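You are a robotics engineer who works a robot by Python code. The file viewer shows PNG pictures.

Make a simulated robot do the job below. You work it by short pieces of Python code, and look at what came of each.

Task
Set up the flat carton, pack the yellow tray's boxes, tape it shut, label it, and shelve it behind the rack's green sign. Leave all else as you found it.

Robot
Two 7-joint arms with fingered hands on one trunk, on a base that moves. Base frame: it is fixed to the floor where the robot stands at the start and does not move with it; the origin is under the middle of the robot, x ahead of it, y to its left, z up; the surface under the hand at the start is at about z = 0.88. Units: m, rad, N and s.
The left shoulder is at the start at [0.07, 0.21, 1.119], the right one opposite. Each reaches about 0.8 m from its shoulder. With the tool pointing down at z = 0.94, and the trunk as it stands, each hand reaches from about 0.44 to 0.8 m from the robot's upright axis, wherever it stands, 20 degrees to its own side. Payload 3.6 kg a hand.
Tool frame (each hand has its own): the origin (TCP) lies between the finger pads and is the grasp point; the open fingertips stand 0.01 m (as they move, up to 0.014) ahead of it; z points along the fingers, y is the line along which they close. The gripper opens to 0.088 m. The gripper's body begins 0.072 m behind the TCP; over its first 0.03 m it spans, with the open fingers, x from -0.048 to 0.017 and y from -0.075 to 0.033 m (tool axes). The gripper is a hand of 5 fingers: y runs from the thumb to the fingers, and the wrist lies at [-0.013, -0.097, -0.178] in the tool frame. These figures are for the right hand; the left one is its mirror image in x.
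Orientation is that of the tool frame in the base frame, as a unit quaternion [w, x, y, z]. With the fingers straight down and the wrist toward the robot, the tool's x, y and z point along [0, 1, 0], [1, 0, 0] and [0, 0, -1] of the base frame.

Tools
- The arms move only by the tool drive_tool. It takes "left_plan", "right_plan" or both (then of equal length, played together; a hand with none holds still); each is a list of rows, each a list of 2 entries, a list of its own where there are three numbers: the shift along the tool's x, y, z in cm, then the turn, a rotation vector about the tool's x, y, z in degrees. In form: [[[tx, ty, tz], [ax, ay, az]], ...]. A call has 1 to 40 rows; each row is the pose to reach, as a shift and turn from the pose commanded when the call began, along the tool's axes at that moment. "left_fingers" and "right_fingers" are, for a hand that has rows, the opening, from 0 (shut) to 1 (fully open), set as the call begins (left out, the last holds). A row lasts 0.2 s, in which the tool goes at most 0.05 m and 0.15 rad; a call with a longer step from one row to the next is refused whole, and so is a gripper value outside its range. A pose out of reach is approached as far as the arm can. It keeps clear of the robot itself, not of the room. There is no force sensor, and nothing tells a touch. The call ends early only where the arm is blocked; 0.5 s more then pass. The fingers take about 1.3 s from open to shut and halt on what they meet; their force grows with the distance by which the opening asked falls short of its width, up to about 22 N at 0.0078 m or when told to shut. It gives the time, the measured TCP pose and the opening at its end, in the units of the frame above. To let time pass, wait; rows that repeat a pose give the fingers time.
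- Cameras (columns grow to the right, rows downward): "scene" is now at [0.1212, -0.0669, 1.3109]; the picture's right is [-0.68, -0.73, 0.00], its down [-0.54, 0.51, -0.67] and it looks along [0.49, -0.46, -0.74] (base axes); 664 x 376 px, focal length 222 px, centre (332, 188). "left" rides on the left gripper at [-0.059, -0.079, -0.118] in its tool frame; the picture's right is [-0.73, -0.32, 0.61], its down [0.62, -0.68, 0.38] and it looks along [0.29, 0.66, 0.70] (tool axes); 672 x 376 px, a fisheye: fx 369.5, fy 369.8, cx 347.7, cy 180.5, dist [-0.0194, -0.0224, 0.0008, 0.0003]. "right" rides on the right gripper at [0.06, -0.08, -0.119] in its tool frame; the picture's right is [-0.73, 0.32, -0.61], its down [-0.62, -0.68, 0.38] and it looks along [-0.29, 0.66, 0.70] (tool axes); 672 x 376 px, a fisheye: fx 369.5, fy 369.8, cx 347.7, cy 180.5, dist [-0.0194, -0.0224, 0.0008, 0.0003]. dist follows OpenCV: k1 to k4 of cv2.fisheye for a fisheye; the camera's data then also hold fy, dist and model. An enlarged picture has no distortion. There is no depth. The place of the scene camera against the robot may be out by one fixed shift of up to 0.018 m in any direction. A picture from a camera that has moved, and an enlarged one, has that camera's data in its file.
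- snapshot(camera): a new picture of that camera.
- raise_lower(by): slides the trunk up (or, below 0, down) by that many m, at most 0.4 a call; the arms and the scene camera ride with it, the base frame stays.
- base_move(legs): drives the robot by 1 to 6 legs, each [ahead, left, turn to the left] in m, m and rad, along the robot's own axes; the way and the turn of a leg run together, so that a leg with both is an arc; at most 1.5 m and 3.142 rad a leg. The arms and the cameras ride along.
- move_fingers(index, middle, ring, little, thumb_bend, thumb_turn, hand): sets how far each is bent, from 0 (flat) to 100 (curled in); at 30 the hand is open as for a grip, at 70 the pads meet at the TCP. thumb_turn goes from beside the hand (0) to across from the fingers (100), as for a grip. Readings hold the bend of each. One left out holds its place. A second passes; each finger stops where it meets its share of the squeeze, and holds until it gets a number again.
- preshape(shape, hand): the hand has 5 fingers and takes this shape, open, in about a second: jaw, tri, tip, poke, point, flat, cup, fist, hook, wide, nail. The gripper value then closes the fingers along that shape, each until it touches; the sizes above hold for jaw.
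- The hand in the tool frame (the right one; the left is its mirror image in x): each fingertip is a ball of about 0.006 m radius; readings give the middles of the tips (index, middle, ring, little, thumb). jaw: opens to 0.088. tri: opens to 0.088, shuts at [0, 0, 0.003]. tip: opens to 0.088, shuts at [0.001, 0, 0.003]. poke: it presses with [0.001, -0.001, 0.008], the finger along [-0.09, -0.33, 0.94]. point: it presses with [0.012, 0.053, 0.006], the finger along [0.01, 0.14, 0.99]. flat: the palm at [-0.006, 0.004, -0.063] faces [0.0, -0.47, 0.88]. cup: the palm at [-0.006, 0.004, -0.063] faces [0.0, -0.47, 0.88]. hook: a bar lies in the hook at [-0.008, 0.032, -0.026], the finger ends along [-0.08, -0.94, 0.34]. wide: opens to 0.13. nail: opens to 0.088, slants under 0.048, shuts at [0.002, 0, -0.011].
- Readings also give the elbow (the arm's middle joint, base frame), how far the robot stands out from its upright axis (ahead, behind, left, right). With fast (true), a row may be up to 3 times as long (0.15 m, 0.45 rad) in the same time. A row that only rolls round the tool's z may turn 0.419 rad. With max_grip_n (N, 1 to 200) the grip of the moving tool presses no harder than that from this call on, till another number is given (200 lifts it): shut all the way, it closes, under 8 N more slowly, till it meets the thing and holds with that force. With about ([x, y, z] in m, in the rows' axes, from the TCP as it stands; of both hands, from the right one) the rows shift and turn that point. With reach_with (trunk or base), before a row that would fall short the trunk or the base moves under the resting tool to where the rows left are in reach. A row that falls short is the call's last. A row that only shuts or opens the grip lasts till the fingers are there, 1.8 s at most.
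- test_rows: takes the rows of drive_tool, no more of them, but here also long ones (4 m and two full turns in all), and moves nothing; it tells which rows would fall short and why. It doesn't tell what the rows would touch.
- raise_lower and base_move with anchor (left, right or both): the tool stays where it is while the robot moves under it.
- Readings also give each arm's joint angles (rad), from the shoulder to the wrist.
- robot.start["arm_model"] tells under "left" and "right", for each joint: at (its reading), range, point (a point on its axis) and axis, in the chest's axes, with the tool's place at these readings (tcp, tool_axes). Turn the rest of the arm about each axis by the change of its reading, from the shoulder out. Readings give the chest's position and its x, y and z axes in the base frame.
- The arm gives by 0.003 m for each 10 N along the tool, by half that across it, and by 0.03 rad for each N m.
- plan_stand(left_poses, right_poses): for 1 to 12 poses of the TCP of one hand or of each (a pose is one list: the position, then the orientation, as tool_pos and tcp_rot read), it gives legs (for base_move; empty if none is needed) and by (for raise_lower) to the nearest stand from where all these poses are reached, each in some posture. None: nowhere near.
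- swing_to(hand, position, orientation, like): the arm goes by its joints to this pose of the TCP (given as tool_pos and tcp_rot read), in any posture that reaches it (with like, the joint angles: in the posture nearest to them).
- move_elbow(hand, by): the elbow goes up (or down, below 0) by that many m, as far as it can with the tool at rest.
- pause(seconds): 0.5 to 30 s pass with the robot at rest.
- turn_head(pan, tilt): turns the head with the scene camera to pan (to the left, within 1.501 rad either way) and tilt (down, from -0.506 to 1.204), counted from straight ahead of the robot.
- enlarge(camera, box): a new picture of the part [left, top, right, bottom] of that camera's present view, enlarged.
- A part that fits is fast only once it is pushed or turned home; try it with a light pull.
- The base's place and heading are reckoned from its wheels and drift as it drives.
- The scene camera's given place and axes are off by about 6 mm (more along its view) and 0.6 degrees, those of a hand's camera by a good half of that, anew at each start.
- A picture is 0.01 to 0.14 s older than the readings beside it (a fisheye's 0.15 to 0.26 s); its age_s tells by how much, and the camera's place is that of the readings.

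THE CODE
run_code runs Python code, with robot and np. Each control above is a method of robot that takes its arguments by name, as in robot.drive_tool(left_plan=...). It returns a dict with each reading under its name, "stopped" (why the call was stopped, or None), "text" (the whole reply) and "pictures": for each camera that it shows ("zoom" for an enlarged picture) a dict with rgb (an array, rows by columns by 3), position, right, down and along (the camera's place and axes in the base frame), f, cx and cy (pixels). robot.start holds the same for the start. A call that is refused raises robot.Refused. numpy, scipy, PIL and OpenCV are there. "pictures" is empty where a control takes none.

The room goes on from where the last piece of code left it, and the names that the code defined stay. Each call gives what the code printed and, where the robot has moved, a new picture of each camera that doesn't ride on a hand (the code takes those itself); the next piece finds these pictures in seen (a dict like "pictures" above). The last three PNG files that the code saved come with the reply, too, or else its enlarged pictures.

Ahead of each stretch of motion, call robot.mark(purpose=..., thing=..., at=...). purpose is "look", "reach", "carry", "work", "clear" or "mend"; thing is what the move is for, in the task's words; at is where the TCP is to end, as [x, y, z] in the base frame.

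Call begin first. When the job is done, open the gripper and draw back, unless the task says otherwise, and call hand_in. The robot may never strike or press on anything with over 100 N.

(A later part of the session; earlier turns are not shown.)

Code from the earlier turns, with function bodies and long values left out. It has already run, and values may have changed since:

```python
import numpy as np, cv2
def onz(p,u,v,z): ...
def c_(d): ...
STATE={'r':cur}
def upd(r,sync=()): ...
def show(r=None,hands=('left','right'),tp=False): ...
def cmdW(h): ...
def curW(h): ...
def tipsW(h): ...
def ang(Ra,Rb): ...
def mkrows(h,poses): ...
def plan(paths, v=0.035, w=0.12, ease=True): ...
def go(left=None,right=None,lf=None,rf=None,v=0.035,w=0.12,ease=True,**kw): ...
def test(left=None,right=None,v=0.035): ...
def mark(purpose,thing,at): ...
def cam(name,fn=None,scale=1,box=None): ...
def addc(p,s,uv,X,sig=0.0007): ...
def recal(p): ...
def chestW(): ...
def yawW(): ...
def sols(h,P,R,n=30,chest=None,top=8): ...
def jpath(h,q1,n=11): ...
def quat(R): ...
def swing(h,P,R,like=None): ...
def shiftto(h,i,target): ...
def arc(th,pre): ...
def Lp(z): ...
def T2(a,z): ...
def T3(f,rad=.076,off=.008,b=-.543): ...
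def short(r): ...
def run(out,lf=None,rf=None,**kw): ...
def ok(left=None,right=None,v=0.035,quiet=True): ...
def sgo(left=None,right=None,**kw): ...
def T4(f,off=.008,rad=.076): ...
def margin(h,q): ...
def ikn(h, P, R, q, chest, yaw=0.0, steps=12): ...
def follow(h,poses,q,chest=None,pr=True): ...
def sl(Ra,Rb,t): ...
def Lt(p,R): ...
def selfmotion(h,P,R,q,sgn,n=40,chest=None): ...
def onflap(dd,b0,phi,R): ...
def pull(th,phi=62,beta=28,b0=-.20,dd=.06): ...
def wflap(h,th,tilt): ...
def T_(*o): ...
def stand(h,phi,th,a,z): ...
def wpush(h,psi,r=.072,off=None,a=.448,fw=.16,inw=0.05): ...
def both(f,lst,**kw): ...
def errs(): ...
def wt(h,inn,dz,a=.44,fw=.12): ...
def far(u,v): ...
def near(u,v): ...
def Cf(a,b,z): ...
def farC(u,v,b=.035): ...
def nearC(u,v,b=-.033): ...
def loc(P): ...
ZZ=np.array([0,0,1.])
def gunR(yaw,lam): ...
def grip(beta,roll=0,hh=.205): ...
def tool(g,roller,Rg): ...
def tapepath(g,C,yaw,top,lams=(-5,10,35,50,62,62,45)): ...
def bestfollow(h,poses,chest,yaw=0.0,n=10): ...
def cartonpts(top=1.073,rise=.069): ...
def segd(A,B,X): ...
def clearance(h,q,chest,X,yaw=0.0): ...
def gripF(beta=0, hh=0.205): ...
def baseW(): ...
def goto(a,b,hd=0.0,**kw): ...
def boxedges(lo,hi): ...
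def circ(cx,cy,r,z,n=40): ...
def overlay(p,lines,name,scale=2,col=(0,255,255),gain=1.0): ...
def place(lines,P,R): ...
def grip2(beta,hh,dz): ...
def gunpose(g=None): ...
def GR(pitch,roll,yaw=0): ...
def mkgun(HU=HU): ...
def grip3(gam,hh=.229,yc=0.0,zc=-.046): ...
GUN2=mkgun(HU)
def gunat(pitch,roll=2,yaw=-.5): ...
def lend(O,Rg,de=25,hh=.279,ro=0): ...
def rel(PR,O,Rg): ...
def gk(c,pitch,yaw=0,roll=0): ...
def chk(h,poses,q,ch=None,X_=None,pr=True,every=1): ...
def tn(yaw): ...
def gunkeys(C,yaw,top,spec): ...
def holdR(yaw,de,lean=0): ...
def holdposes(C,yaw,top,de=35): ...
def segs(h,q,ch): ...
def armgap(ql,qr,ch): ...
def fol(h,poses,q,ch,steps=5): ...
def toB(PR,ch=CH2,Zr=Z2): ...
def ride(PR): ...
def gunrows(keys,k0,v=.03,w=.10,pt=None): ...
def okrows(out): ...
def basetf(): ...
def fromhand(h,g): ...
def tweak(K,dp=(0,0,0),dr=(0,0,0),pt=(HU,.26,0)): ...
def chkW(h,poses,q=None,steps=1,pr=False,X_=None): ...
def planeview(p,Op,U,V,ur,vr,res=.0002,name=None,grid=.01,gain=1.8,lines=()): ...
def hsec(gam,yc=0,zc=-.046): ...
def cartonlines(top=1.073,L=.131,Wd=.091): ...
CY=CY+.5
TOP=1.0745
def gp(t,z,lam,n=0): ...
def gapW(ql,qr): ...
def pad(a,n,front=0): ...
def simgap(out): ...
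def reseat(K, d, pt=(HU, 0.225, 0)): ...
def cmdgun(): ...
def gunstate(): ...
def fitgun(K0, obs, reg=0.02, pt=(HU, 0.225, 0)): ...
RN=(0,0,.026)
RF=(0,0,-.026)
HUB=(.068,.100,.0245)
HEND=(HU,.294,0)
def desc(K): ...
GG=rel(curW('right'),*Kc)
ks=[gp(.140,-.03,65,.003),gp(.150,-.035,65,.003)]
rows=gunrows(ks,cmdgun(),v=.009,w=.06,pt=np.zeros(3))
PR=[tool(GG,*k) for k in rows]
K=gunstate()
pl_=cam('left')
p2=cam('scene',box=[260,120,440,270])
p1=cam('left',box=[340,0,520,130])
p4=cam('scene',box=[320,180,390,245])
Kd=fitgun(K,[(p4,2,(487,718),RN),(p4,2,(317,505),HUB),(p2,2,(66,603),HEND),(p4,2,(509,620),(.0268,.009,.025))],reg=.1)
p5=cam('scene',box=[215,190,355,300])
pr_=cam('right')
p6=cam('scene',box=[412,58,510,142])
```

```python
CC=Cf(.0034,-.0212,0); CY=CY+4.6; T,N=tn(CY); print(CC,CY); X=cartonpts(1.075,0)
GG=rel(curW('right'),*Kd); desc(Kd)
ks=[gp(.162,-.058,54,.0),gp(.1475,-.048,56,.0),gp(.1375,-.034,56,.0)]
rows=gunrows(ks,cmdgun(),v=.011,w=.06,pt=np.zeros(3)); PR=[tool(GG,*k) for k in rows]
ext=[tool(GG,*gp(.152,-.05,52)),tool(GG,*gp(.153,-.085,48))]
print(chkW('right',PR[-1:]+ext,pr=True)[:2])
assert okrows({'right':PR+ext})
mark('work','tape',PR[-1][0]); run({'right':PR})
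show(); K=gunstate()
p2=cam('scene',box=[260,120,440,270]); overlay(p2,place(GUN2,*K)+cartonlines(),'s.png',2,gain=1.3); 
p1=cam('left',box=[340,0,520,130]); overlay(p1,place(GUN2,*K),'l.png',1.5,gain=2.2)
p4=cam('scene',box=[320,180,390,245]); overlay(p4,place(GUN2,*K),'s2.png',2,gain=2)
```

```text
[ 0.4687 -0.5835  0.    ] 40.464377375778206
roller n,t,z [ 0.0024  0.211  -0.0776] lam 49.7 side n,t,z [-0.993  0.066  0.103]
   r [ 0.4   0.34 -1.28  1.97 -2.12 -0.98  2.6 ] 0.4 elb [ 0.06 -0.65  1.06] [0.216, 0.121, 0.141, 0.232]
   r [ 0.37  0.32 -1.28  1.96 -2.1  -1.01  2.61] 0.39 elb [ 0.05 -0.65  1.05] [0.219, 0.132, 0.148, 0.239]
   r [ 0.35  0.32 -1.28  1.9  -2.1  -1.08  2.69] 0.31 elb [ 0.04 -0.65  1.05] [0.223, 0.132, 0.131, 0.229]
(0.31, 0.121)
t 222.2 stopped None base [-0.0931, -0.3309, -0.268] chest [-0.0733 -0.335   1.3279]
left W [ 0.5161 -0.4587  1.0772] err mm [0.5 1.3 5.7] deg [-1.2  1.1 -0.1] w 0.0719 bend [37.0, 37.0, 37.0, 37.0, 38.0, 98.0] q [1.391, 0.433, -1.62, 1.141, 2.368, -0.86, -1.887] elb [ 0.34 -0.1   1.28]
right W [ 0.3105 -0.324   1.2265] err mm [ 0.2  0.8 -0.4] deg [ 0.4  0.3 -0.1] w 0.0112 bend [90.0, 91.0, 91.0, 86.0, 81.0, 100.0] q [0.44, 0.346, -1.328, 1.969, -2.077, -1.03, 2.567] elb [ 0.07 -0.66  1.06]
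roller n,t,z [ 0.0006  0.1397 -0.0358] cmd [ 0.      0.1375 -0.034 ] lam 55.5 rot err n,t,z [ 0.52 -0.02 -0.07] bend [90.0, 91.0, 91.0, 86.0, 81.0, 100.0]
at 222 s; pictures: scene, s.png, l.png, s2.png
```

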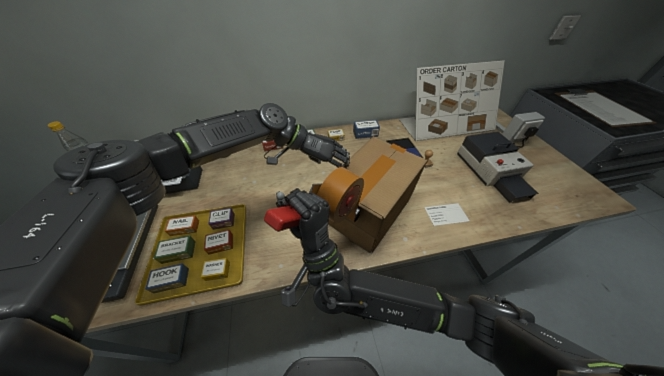

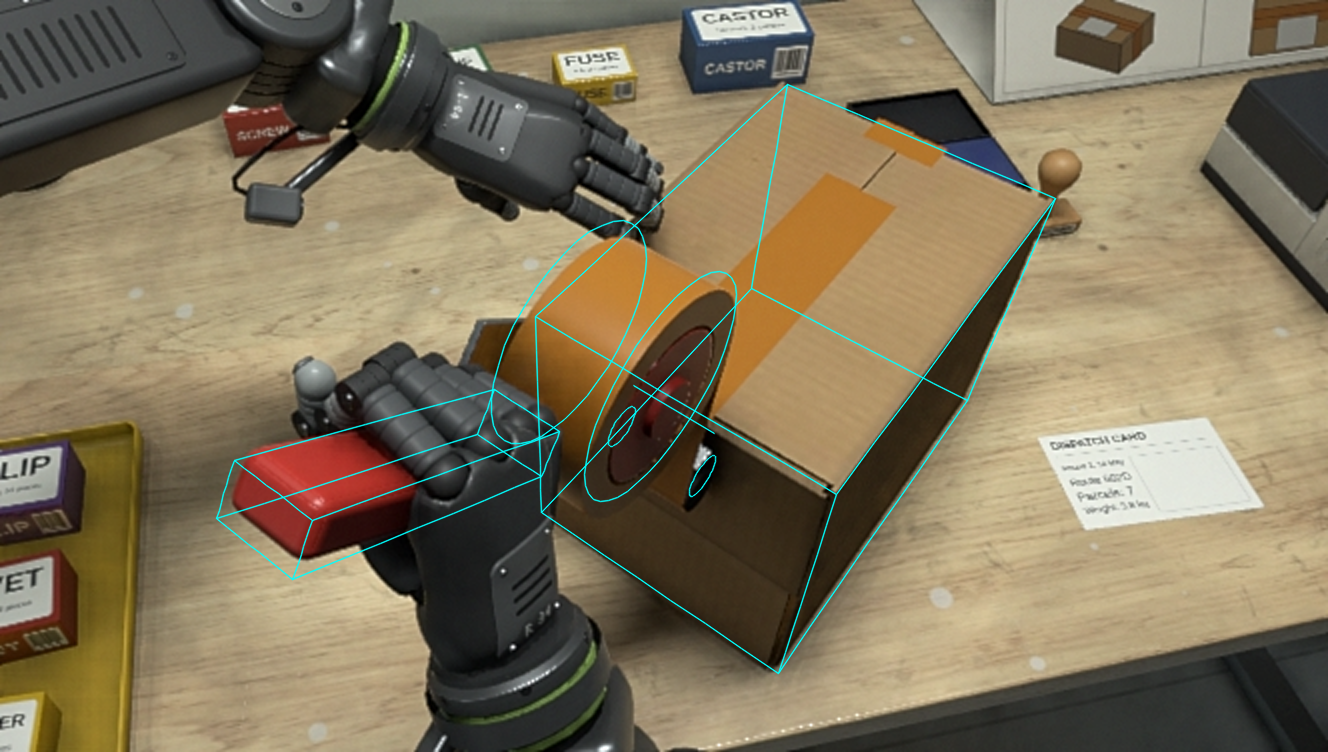

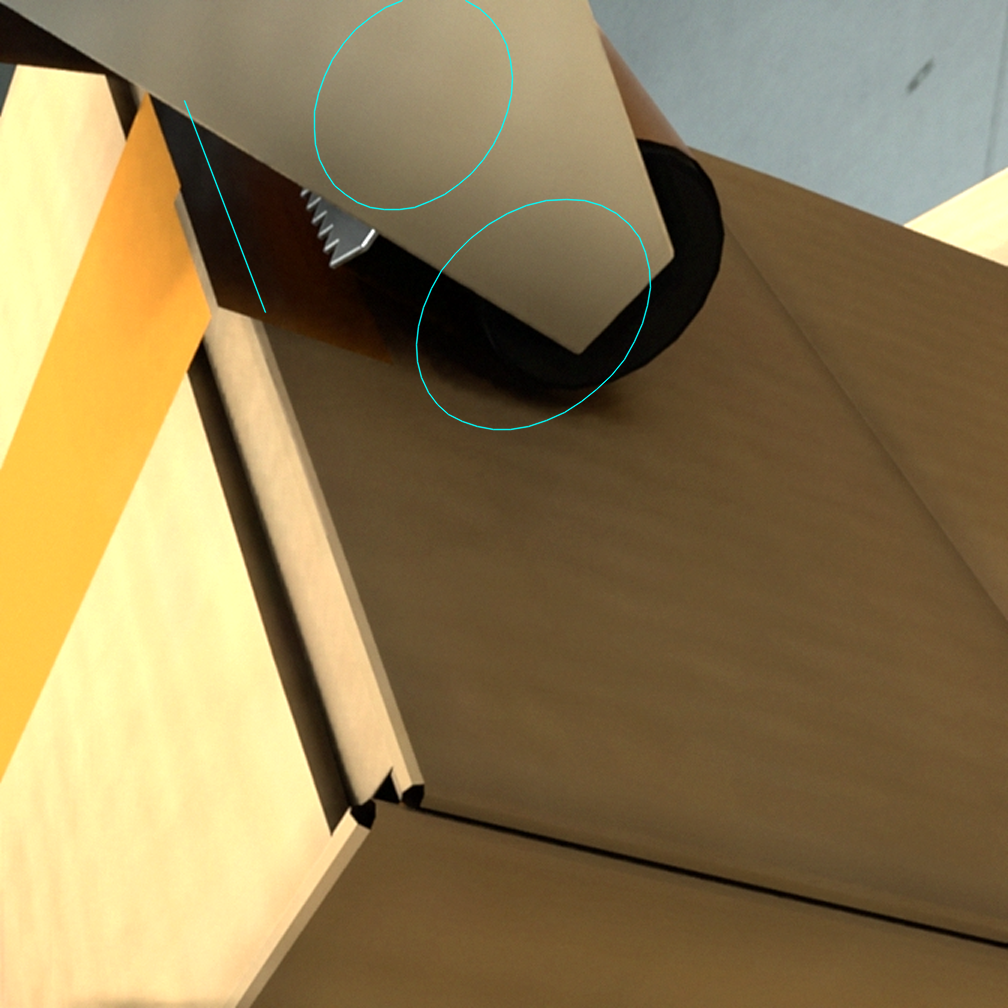

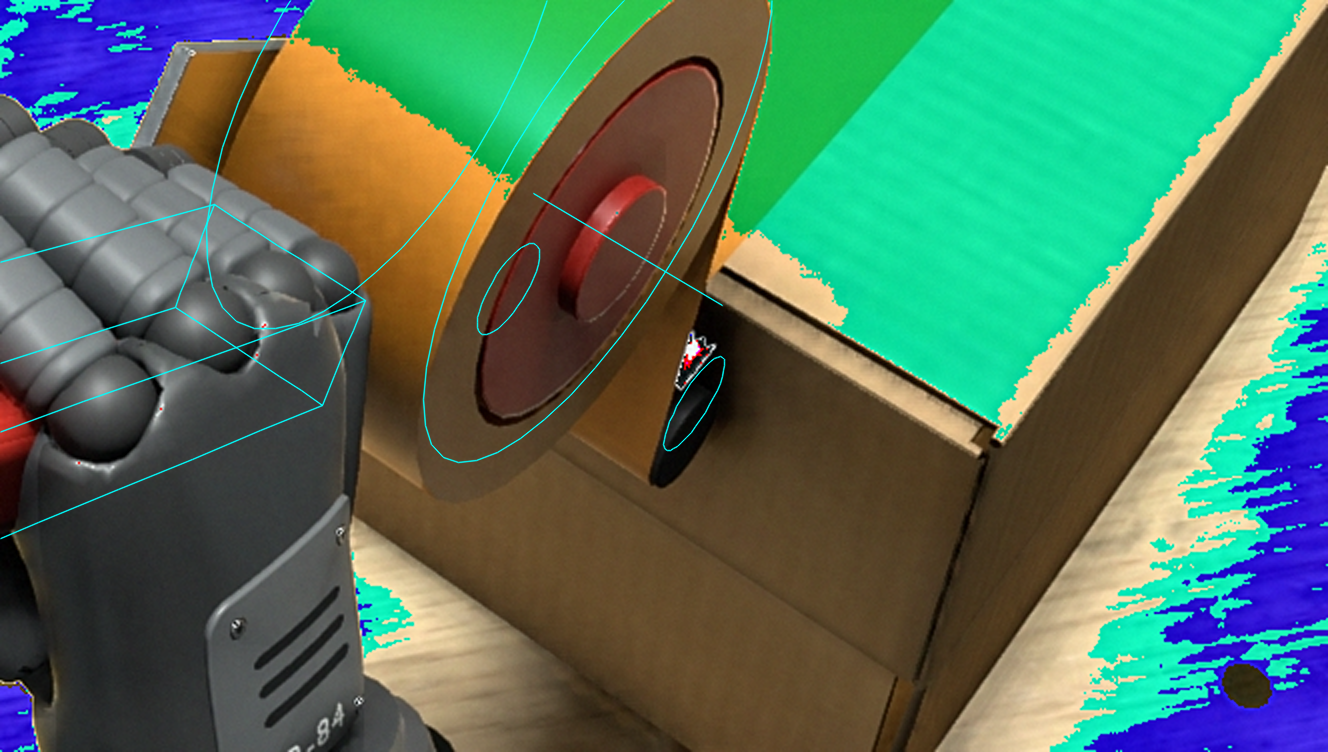

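```python
Ke=fitgun(K,[(p4,2,(686,429),RN),(p1,1.5,(603,268),RF),(p1,1.5,(332,266),(.0268,.009,-.025)),(p4,2,(600,243),HUB),(p2,2,(275,503),HEND)],reg=.1); desc(Ke)
for s in (RN,RF): print((loc(Ke[0]+Ke[1]@np.array(s))-[0,0,TOP]).round(4))
# wall place from the left camera
for uv,z in (((262,322),1.0695),((422,790),1.0695)): print(loc(onz(p1,uv[0]/1.5,uv[1]/1.5,z)).round(4))
p1b=cam('left',box=[390,0,490,80]); overlay(p1b,[],'l.png',1.5,gain=3.5)
```

```text
fit [0.0016 0.0002 0.0014] [-0.2 -0.6 -2.4] res mm [2.6 0.7 0.6 3.4 2. ]
roller n,t,z [-0.0009  0.1461 -0.0409] lam 53.1 side n,t,z [-1.     0.01  -0.008]
[-0.0269  0.1463 -0.0411]
[ 0.0251  0.1458 -0.0407]
[0.0348 0.1347 1.0695]
[0.0999 0.1332 1.0695]
at 222 s; pictures: l.png
```

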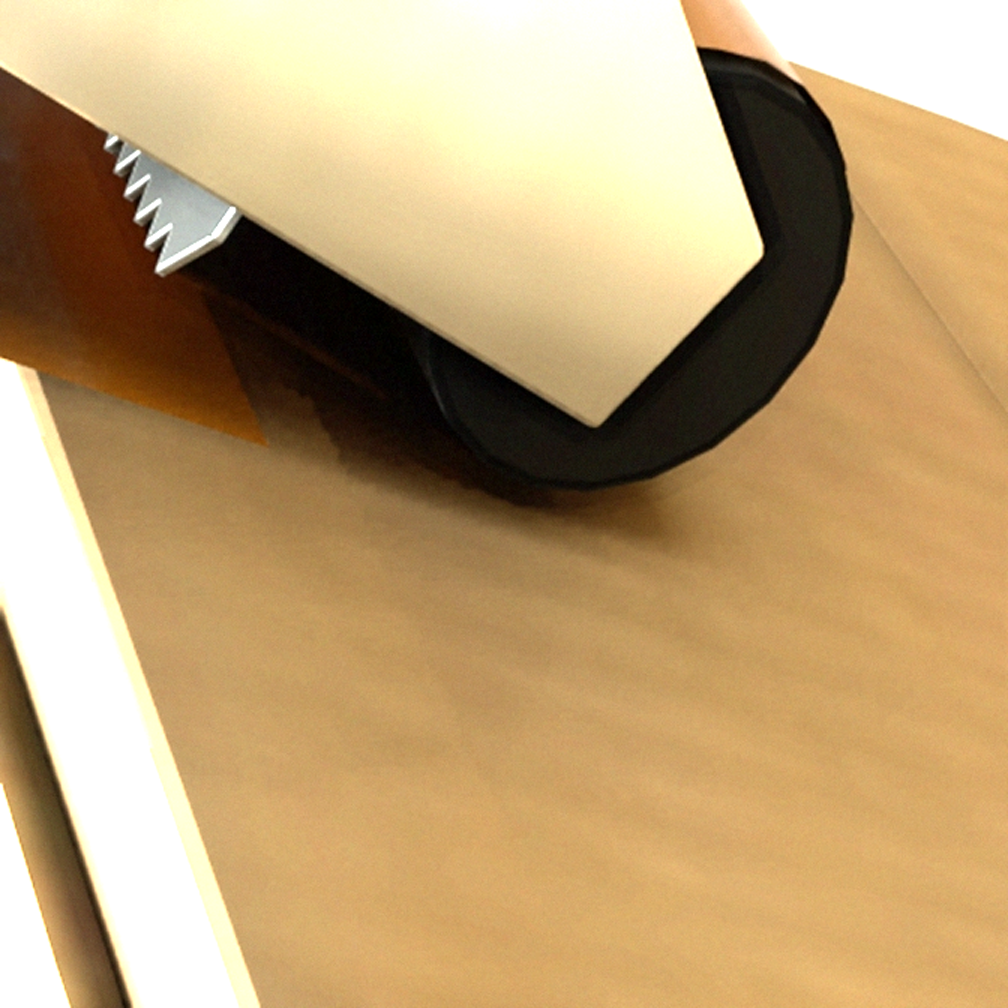

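```python
GG=rel(curW('right'),*Ke); print(loc(cmdgun()[0])-[0,0,TOP])
ks=[gp(.1425,-.036,58,.0),gp(.1405,-.039,60,.0)]
rows=gunrows(ks,cmdgun(),v=.004,w=.05,pt=np.zeros(3)); PR=[tool(GG,*k) for k in rows]
run({'right':PR})
show(); K=gunstate()
p1=cam('left',box=[340,0,520,130]); overlay(p1,place(GUN2,*K),'l.png',1.5,gain=2.8)
p4=cam('scene',box=[320,180,390,245]); overlay(p4,place(GUN2,*K),'s2.png',2,gain=2.0)
```

```text
[-0.0015  0.1438 -0.0392]
t 223.5 stopped None base [-0.0931, -0.3309, -0.268] chest [-0.0734 -0.3347  1.3279]
left W [ 0.5162 -0.4583  1.0771] err mm [0.7 1.6 5.6] deg [-1.3  1.   0. ] w 0.0726 bend [37.0, 37.0, 37.0, 37.0, 38.0, 98.0] q [1.391, 0.433, -1.62, 1.141, 2.368, -0.859, -1.887] elb [ 0.34 -0.1   1.28]
right W [ 0.2983 -0.3089  1.209 ] err mm [-1.8  1.5  1. ] deg [ 0.6  0.6 -0.3] w 0.0112 bend [90.0, 91.0, 91.0, 86.0, 81.0, 100.0] q [0.459, 0.351, -1.388, 1.918, -2.168, -1.044, 2.569] elb [ 0.07 -0.66  1.06]
roller n,t,z [-0.0014  0.1456 -0.0406] cmd [ 0.      0.1405 -0.039 ] lam 59.2 rot err n,t,z [ 0.83  0.02 -0.31] bend [90.0, 91.0, 91.0, 86.0, 81.0, 100.0]
at 224 s; pictures: scene, l.png, s2.png
```

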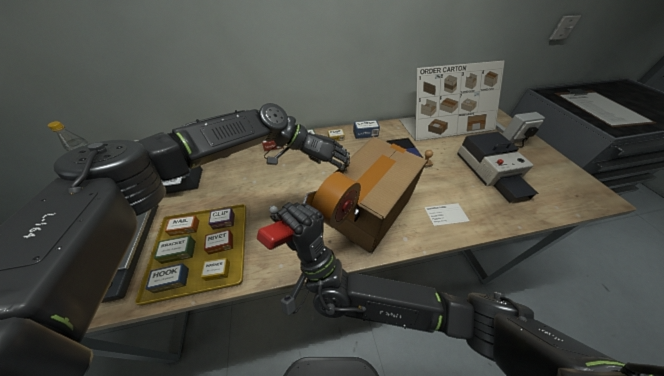

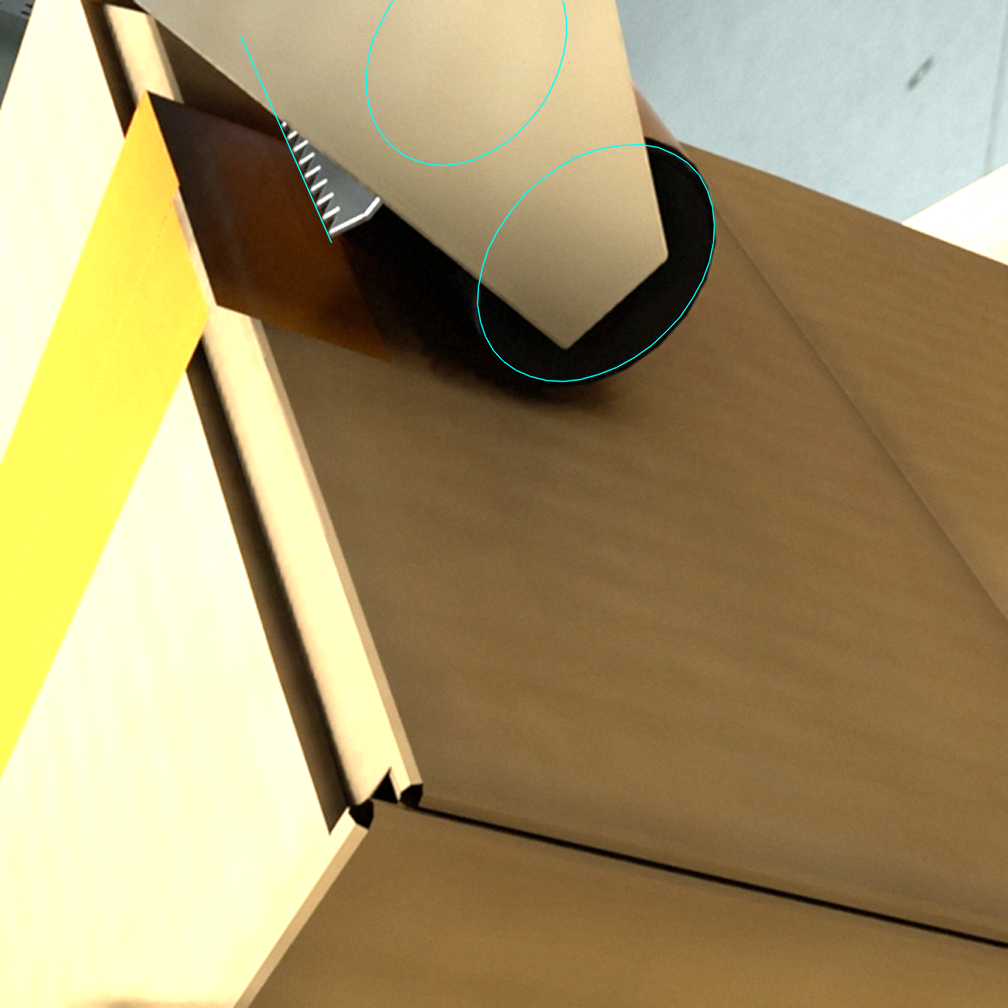

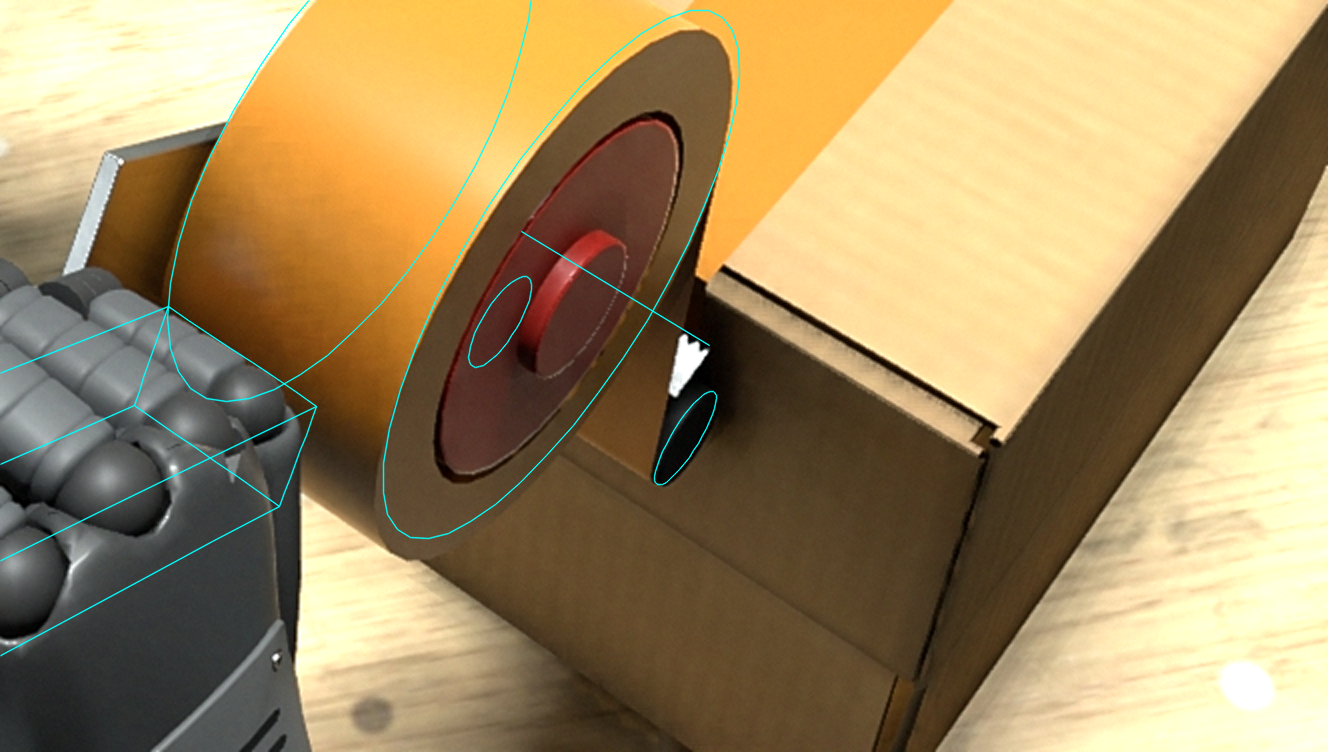

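```python
ks=[gp(.1375,-.0435,61,.0)]
rows=gunrows(ks,cmdgun(),v=.004,w=.05,pt=np.zeros(3)); PR=[tool(GG,*k) for k in rows]
run({'right':PR})
show(); K=gunstate()
p1=cam('left',box=[340,0,520,130]); overlay(p1,place(GUN2,*K),'l.png',1.5,gain=2.8)
p4=cam('scene',box=[320,180,390,245]); overlay(p4,place(GUN2,*K),'s2.png',2,gain=2.0)
```

```text
t 224.6 stopped None base [-0.0931, -0.3309, -0.268] chest [-0.0738 -0.3347  1.3279]
left W [ 0.516  -0.4587  1.0771] err mm [0.4 1.3 5.6] deg [-1.3  1.   0. ] w 0.0718 bend [38.0, 37.0, 37.0, 37.0, 38.0, 98.0] q [1.391, 0.431, -1.62, 1.14, 2.368, -0.859, -1.887] elb [ 0.34 -0.11  1.27]
right W [ 0.299  -0.3094  1.2012] err mm [-1.1  1.1  0.8] deg [ 0.7  0.9 -0.3] w 0.011 bend [89.0, 91.0, 91.0, 86.0, 81.0, 100.0] q [0.463, 0.356, -1.398, 1.895, -2.182, -1.058, 2.583] elb [ 0.07 -0.67  1.06]
roller n,t,z [-0.0019  0.1428 -0.0461] cmd [-0.      0.1375 -0.0435] lam 59.8 rot err n,t,z [ 1.17  0.25 -0.33] bend [89.0, 91.0, 91.0, 86.0, 81.0, 100.0]
at 225 s; pictures: scene, l.png, s2.png
```

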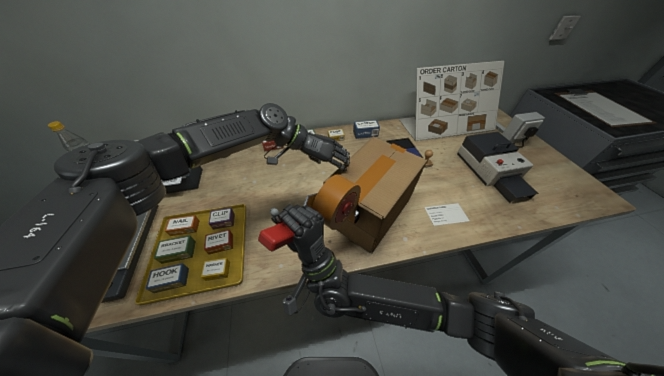

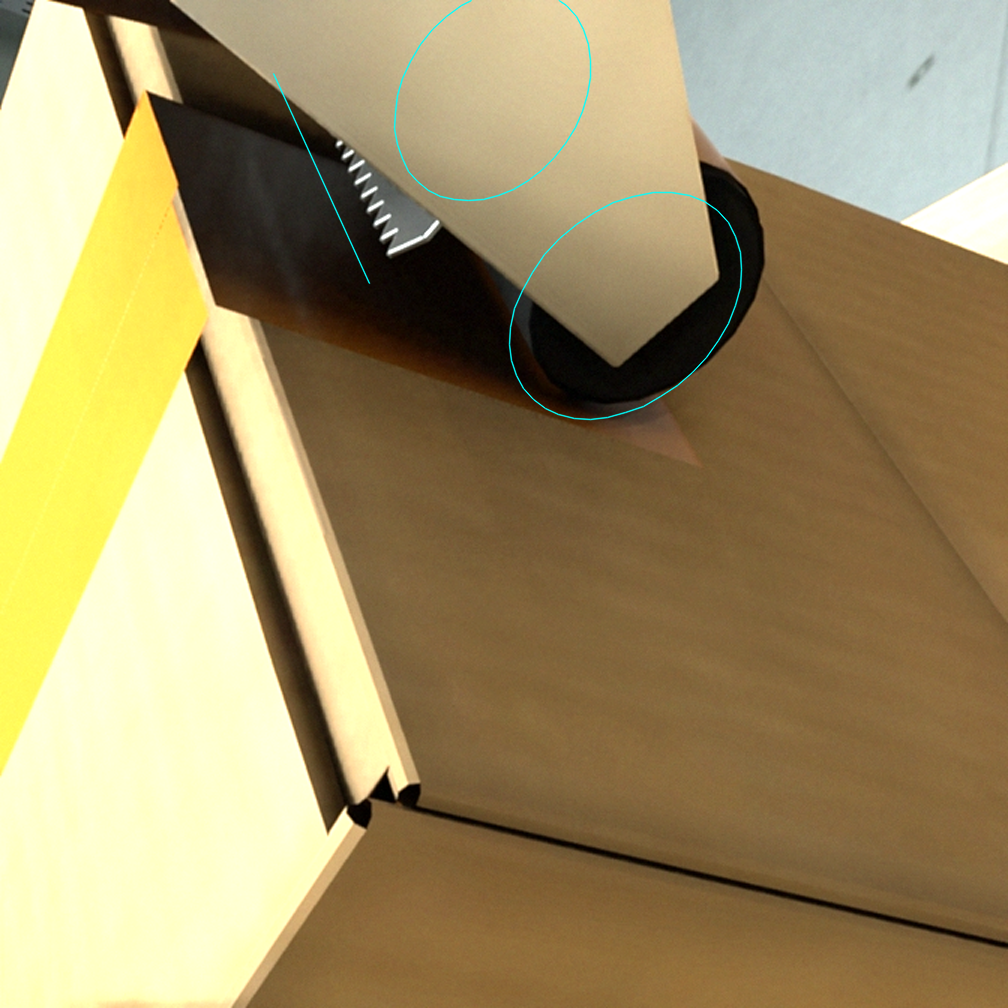

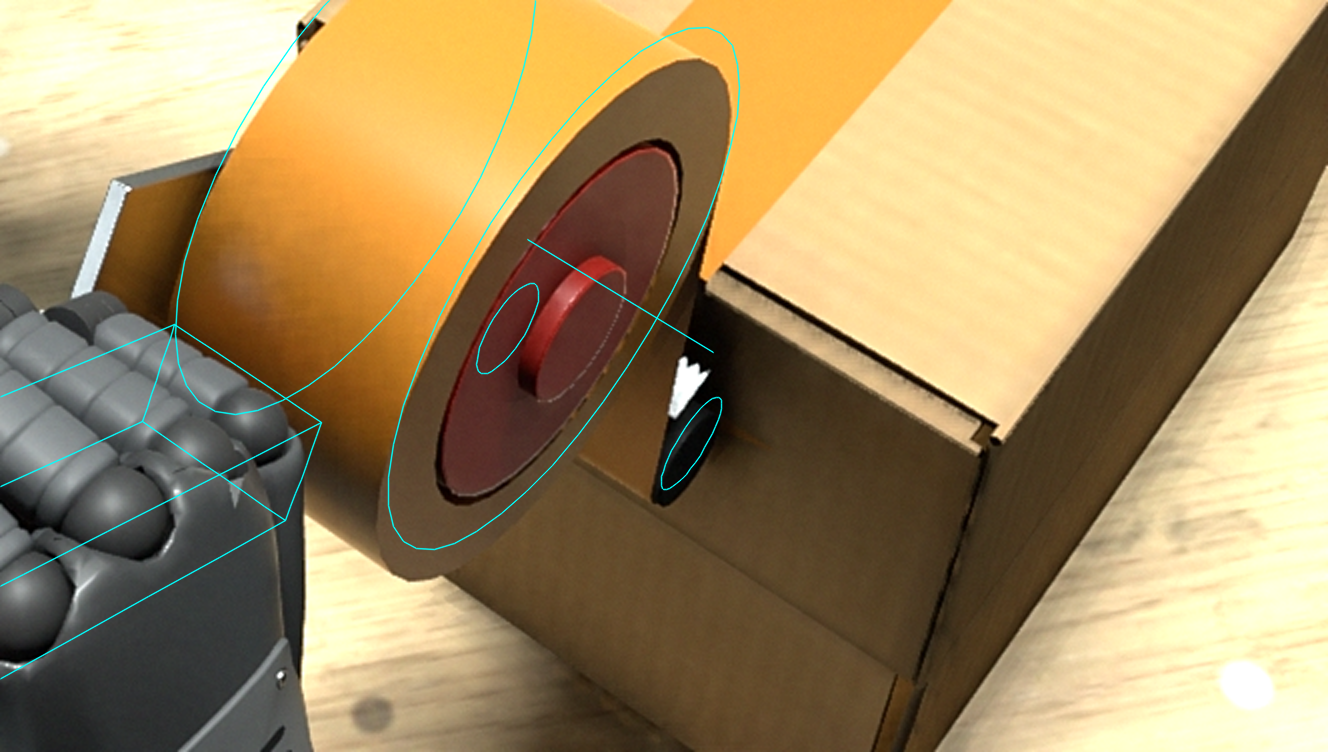

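```python
ks=[gp(.146,-.052,55,.0),gp(.150,-.085,48,.0),gp(.175,-.088,42,.0)]
rows=gunrows(ks,cmdgun(),v=.012,w=.07,pt=np.zeros(3)); PR=[tool(GG,*k) for k in rows]
assert okrows({'right':PR})
mark('work','tape',PR[-1][0]); run({'right':PR})
show(); K=gunstate()
p1=cam('left',box=[340,0,560,160]); overlay(p1,place(GUN2,*K),'l.png',1.5,gain=2.4)
p4=cam('scene',box=[305,180,395,260]); overlay(p4,place(GUN2,*K),'s2.png',2,gain=2.0)
p2=cam('scene',box=[260,120,440,270]); overlay(p2,place(GUN2,*K)+cartonlines(),'s.png',2,gain=1.3)
```

```text
t 227.1 stopped None base [-0.0931, -0.3309, -0.268] chest [-0.0728 -0.3351  1.3279]
left W [ 0.5166 -0.4585  1.0772] err mm [1.  1.5 5.7] deg [-1.2  1.1 -0. ] w 0.0722 bend [37.0, 37.0, 37.0, 37.0, 38.0, 98.0] q [1.391, 0.435, -1.62, 1.143, 2.37, -0.86, -1.887] elb [ 0.34 -0.1   1.27]
right W [ 0.3184 -0.3316  1.2063] err mm [ 0.5 -0.3  1.1] deg [-0.2 -0.1 -0.2] w 0.0115 bend [89.0, 91.0, 91.0, 86.0, 81.0, 100.0] q [0.38, 0.312, -1.325, 1.934, -1.998, -1.101, 2.625] elb [ 0.05 -0.65  1.05]
roller n,t,z [-0.0003  0.1739 -0.0865] cmd [ 0.     0.175 -0.088] lam 42.2 rot err n,t,z [-0.19  0.02 -0.2 ] bend [89.0, 91.0, 91.0, 86.0, 81.0, 100.0]
at 227 s; pictures: scene, l.png, s2.png, s.png
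```

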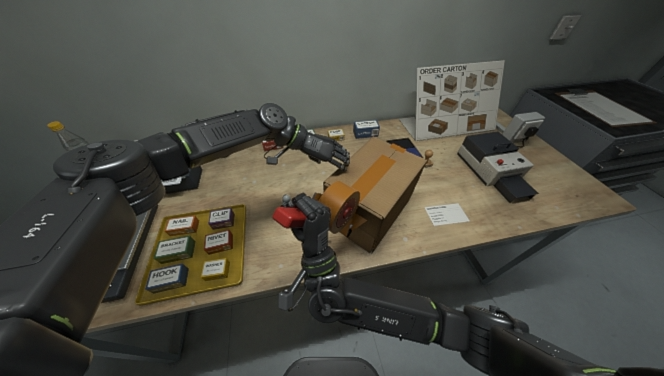

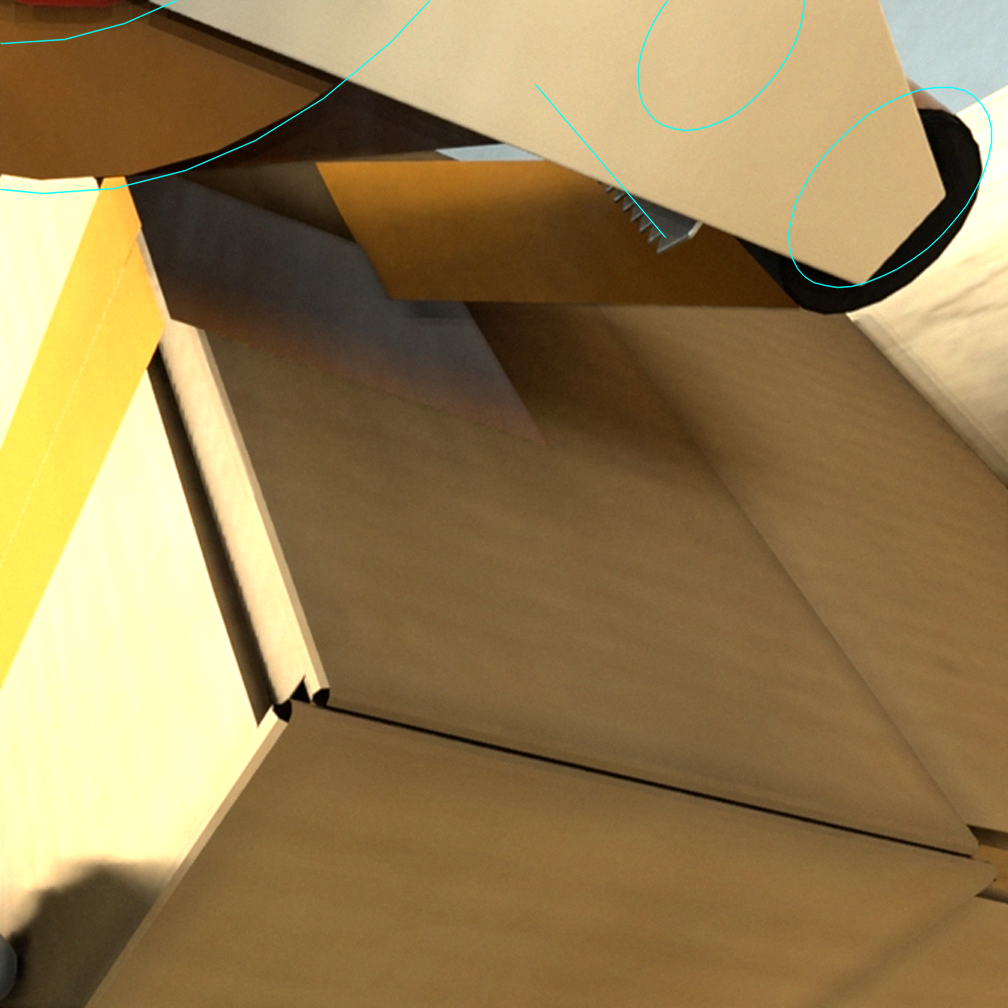

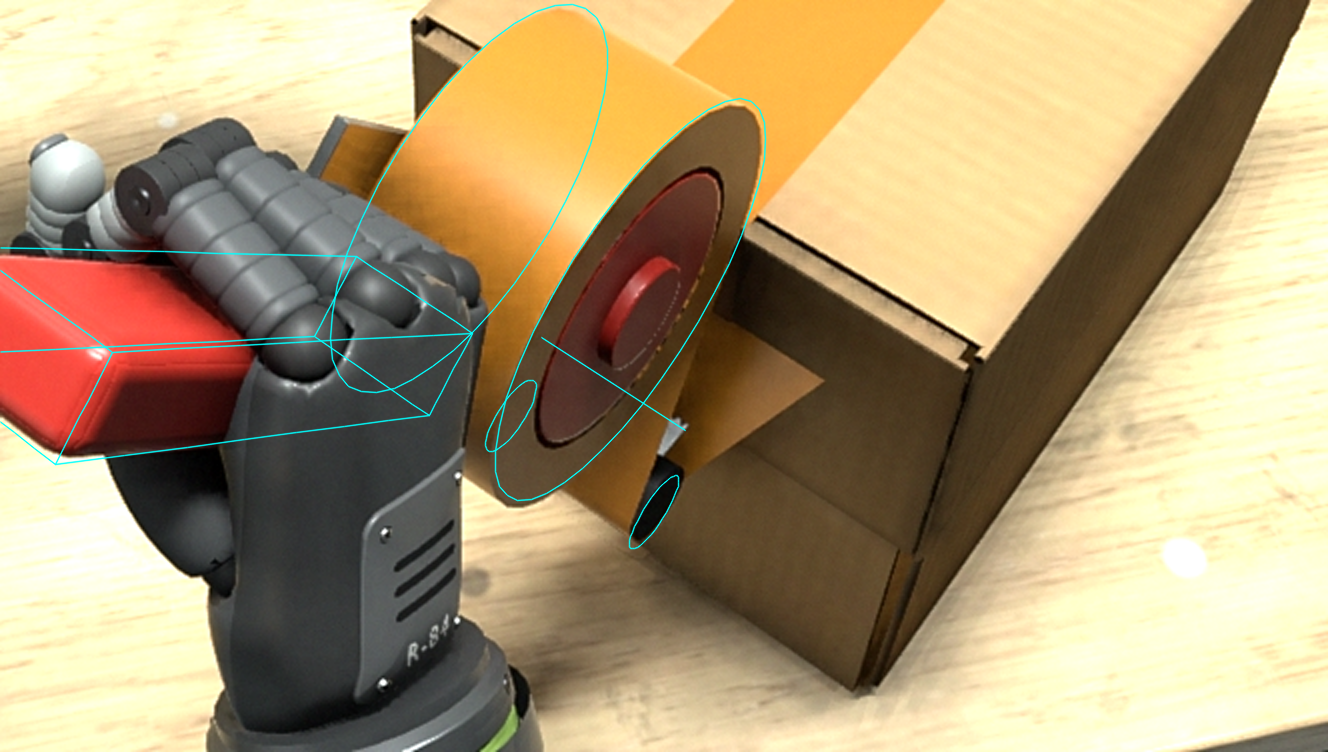

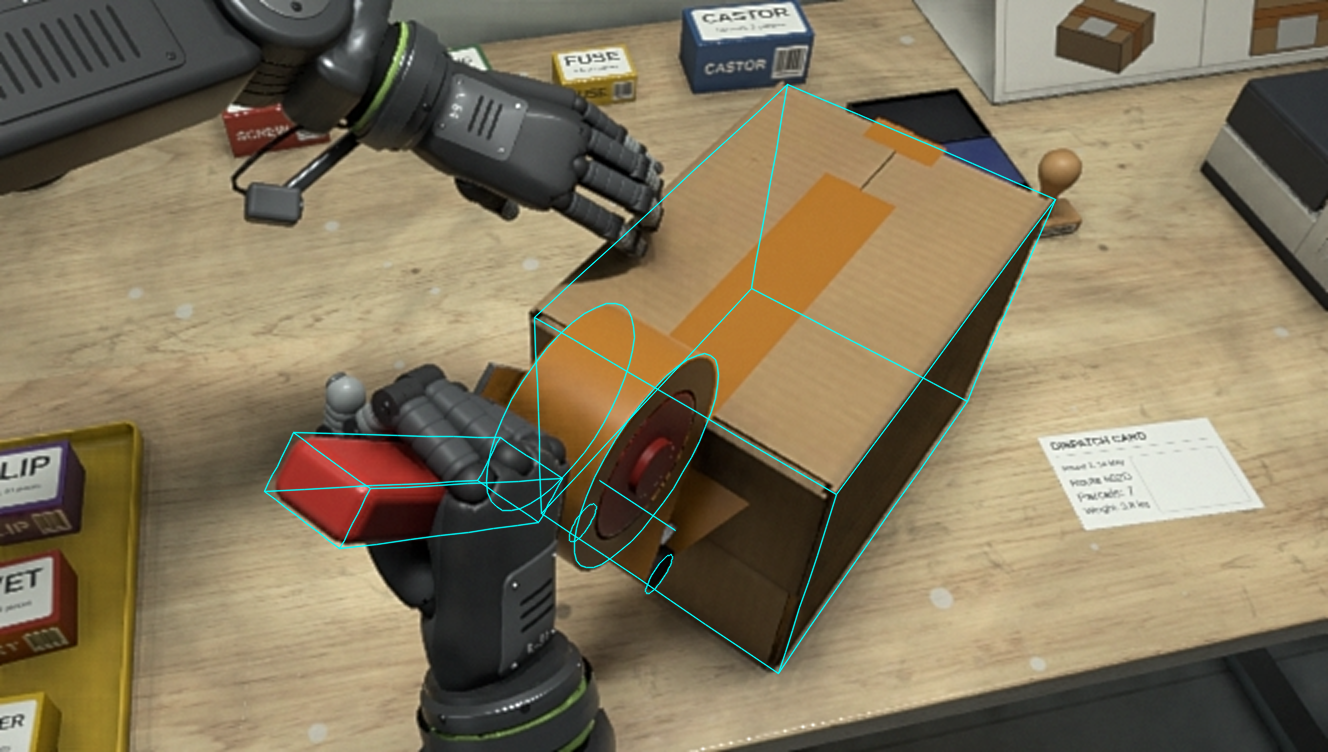

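```python
def spanstate(K,A):
    d=np.array(A)-K[0]; u=K[1].T@d; print('span len %.3f'%np.linalg.norm(d),'phi(centre) %.1f'%np.degrees(np.arctan2(u[1],u[0])))
AN=CC+.1335*T+(TOP-.05)*ZZ
ks=[gp(.182,-.105,39,.0),gp(.189,-.118,37,.0)]
rows=gunrows(ks,cmdgun(),v=.012,w=.07,pt=np.zeros(3)); PR=[tool(GG,*k) for k in rows]
assert okrows({'right':PR})
run({'right':PR})
show(hands=('right',)); K=gunstate(); spanstate(K,AN)
p1=cam('left',box=[340,0,580,160]); overlay(p1,place(GUN2,*K),'l.png',1.5,gain=2.0)
p4=cam('scene',box=[305,190,395,270]); overlay(p4,place(GUN2,*K),'s2.png',2,gain=2.0)
```

```text
t 228.3 stopped None base [-0.0931, -0.3309, -0.268] chest [-0.0729 -0.3352  1.3279]
right W [ 0.3214 -0.3362  1.1827] err mm [-0.1 -0.6 -1.6] deg [ 0. -0. -0.] w 0.0115 bend [90.0, 91.0, 91.0, 86.0, 81.0, 100.0] q [0.347, 0.298, -1.328, 1.887, -1.983, -1.155, 2.691] elb [ 0.04 -0.64  1.05]
roller n,t,z [-0.0004  0.1887 -0.1197] cmd [ 0.     0.189 -0.118] lam 37.0 rot err n,t,z [ 0.02 -0.03 -0.05] bend [90.0, 91.0, 91.0, 86.0, 81.0, 100.0]
span len 0.089 phi(centre) 14.6
at 228 s; pictures: scene, l.png, s2.png
```

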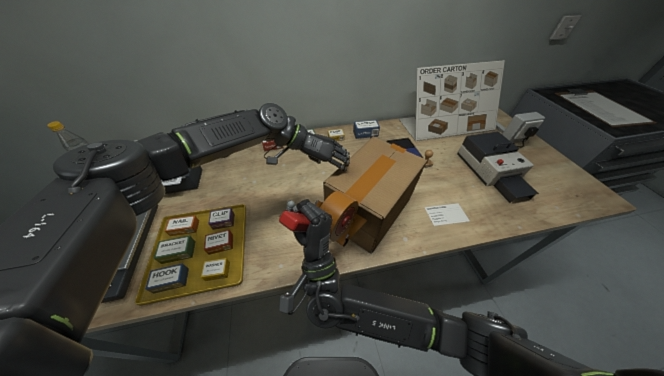

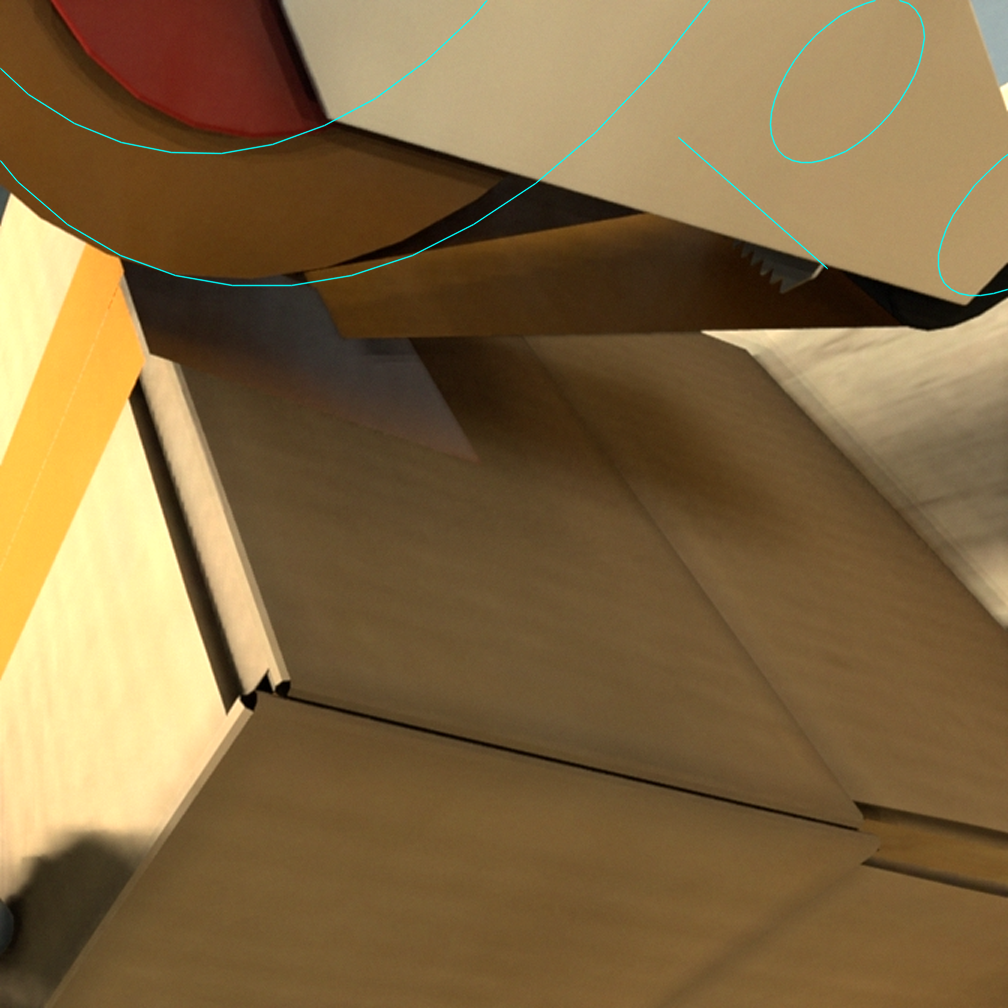

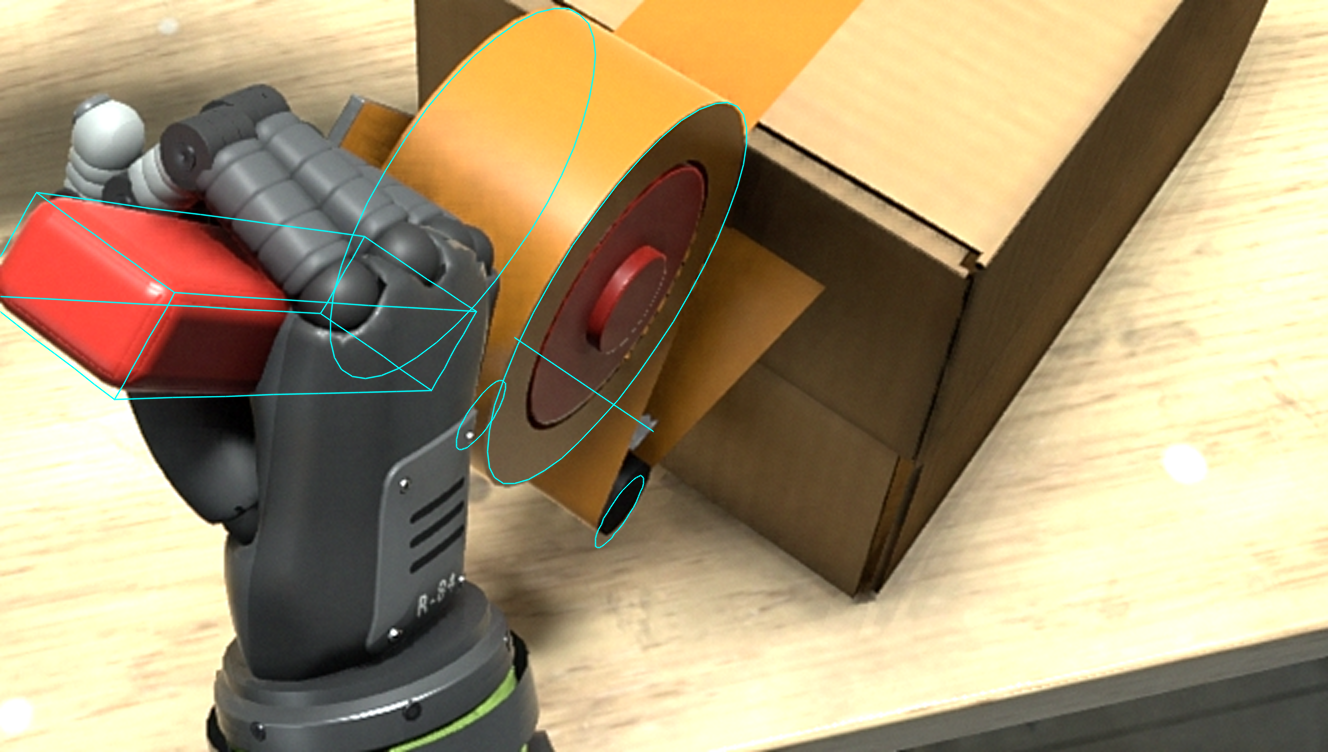

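```python
ks=[gp(.225,-.135,24,.0)]
rows=gunrows(ks,cmdgun(),v=.014,w=.08,pt=np.zeros(3)); PR=[tool(GG,*k) for k in rows]
for k in rows: c=loc(k[0]+k[1]@np.array([.068,.1,0]))-[0,0,TOP]; print(round(np.hypot(c[1]-.1335,max(c[2]+.003,0))-.054,3),end=' ')
assert okrows({'right':PR})
run({'right':PR})
show(hands=('right',)); K=gunstate(); spanstate(K,AN)
p1=cam('left',box=[340,0,620,160]); overlay(p1,place(GUN2,*K),'l.png',1.5,gain=2.0)
p4=cam('scene',box=[295,190,395,280]); overlay(p4,place(GUN2,*K),'s2.png',2,gain=2.0)
```

```text
0.009 0.012 0.015 0.016 t 229.6 stopped None base [-0.0931, -0.3309, -0.268] chest [-0.073  -0.3353  1.3279]
right W [ 0.3336 -0.3515  1.1812] err mm [ 0.6 -2.5 -1.7] deg [-0.2  0.1 -0.2] w 0.0116 bend [90.0, 91.0, 91.0, 86.0, 81.0, 100.0] q [0.284, 0.269, -1.269, 1.939, -1.831, -1.161, 2.698] elb [ 0.03 -0.63  1.04]
roller n,t,z [-0.0024  0.2225 -0.1364] cmd [ 0.     0.225 -0.135] lam 24.1 rot err n,t,z [-0.11  0.25 -0.23] bend [90.0, 91.0, 91.0, 86.0, 81.0, 100.0]
span len 0.124 phi(centre) 20.1
at 230 s; pictures: scene, l.png, s2.png
```

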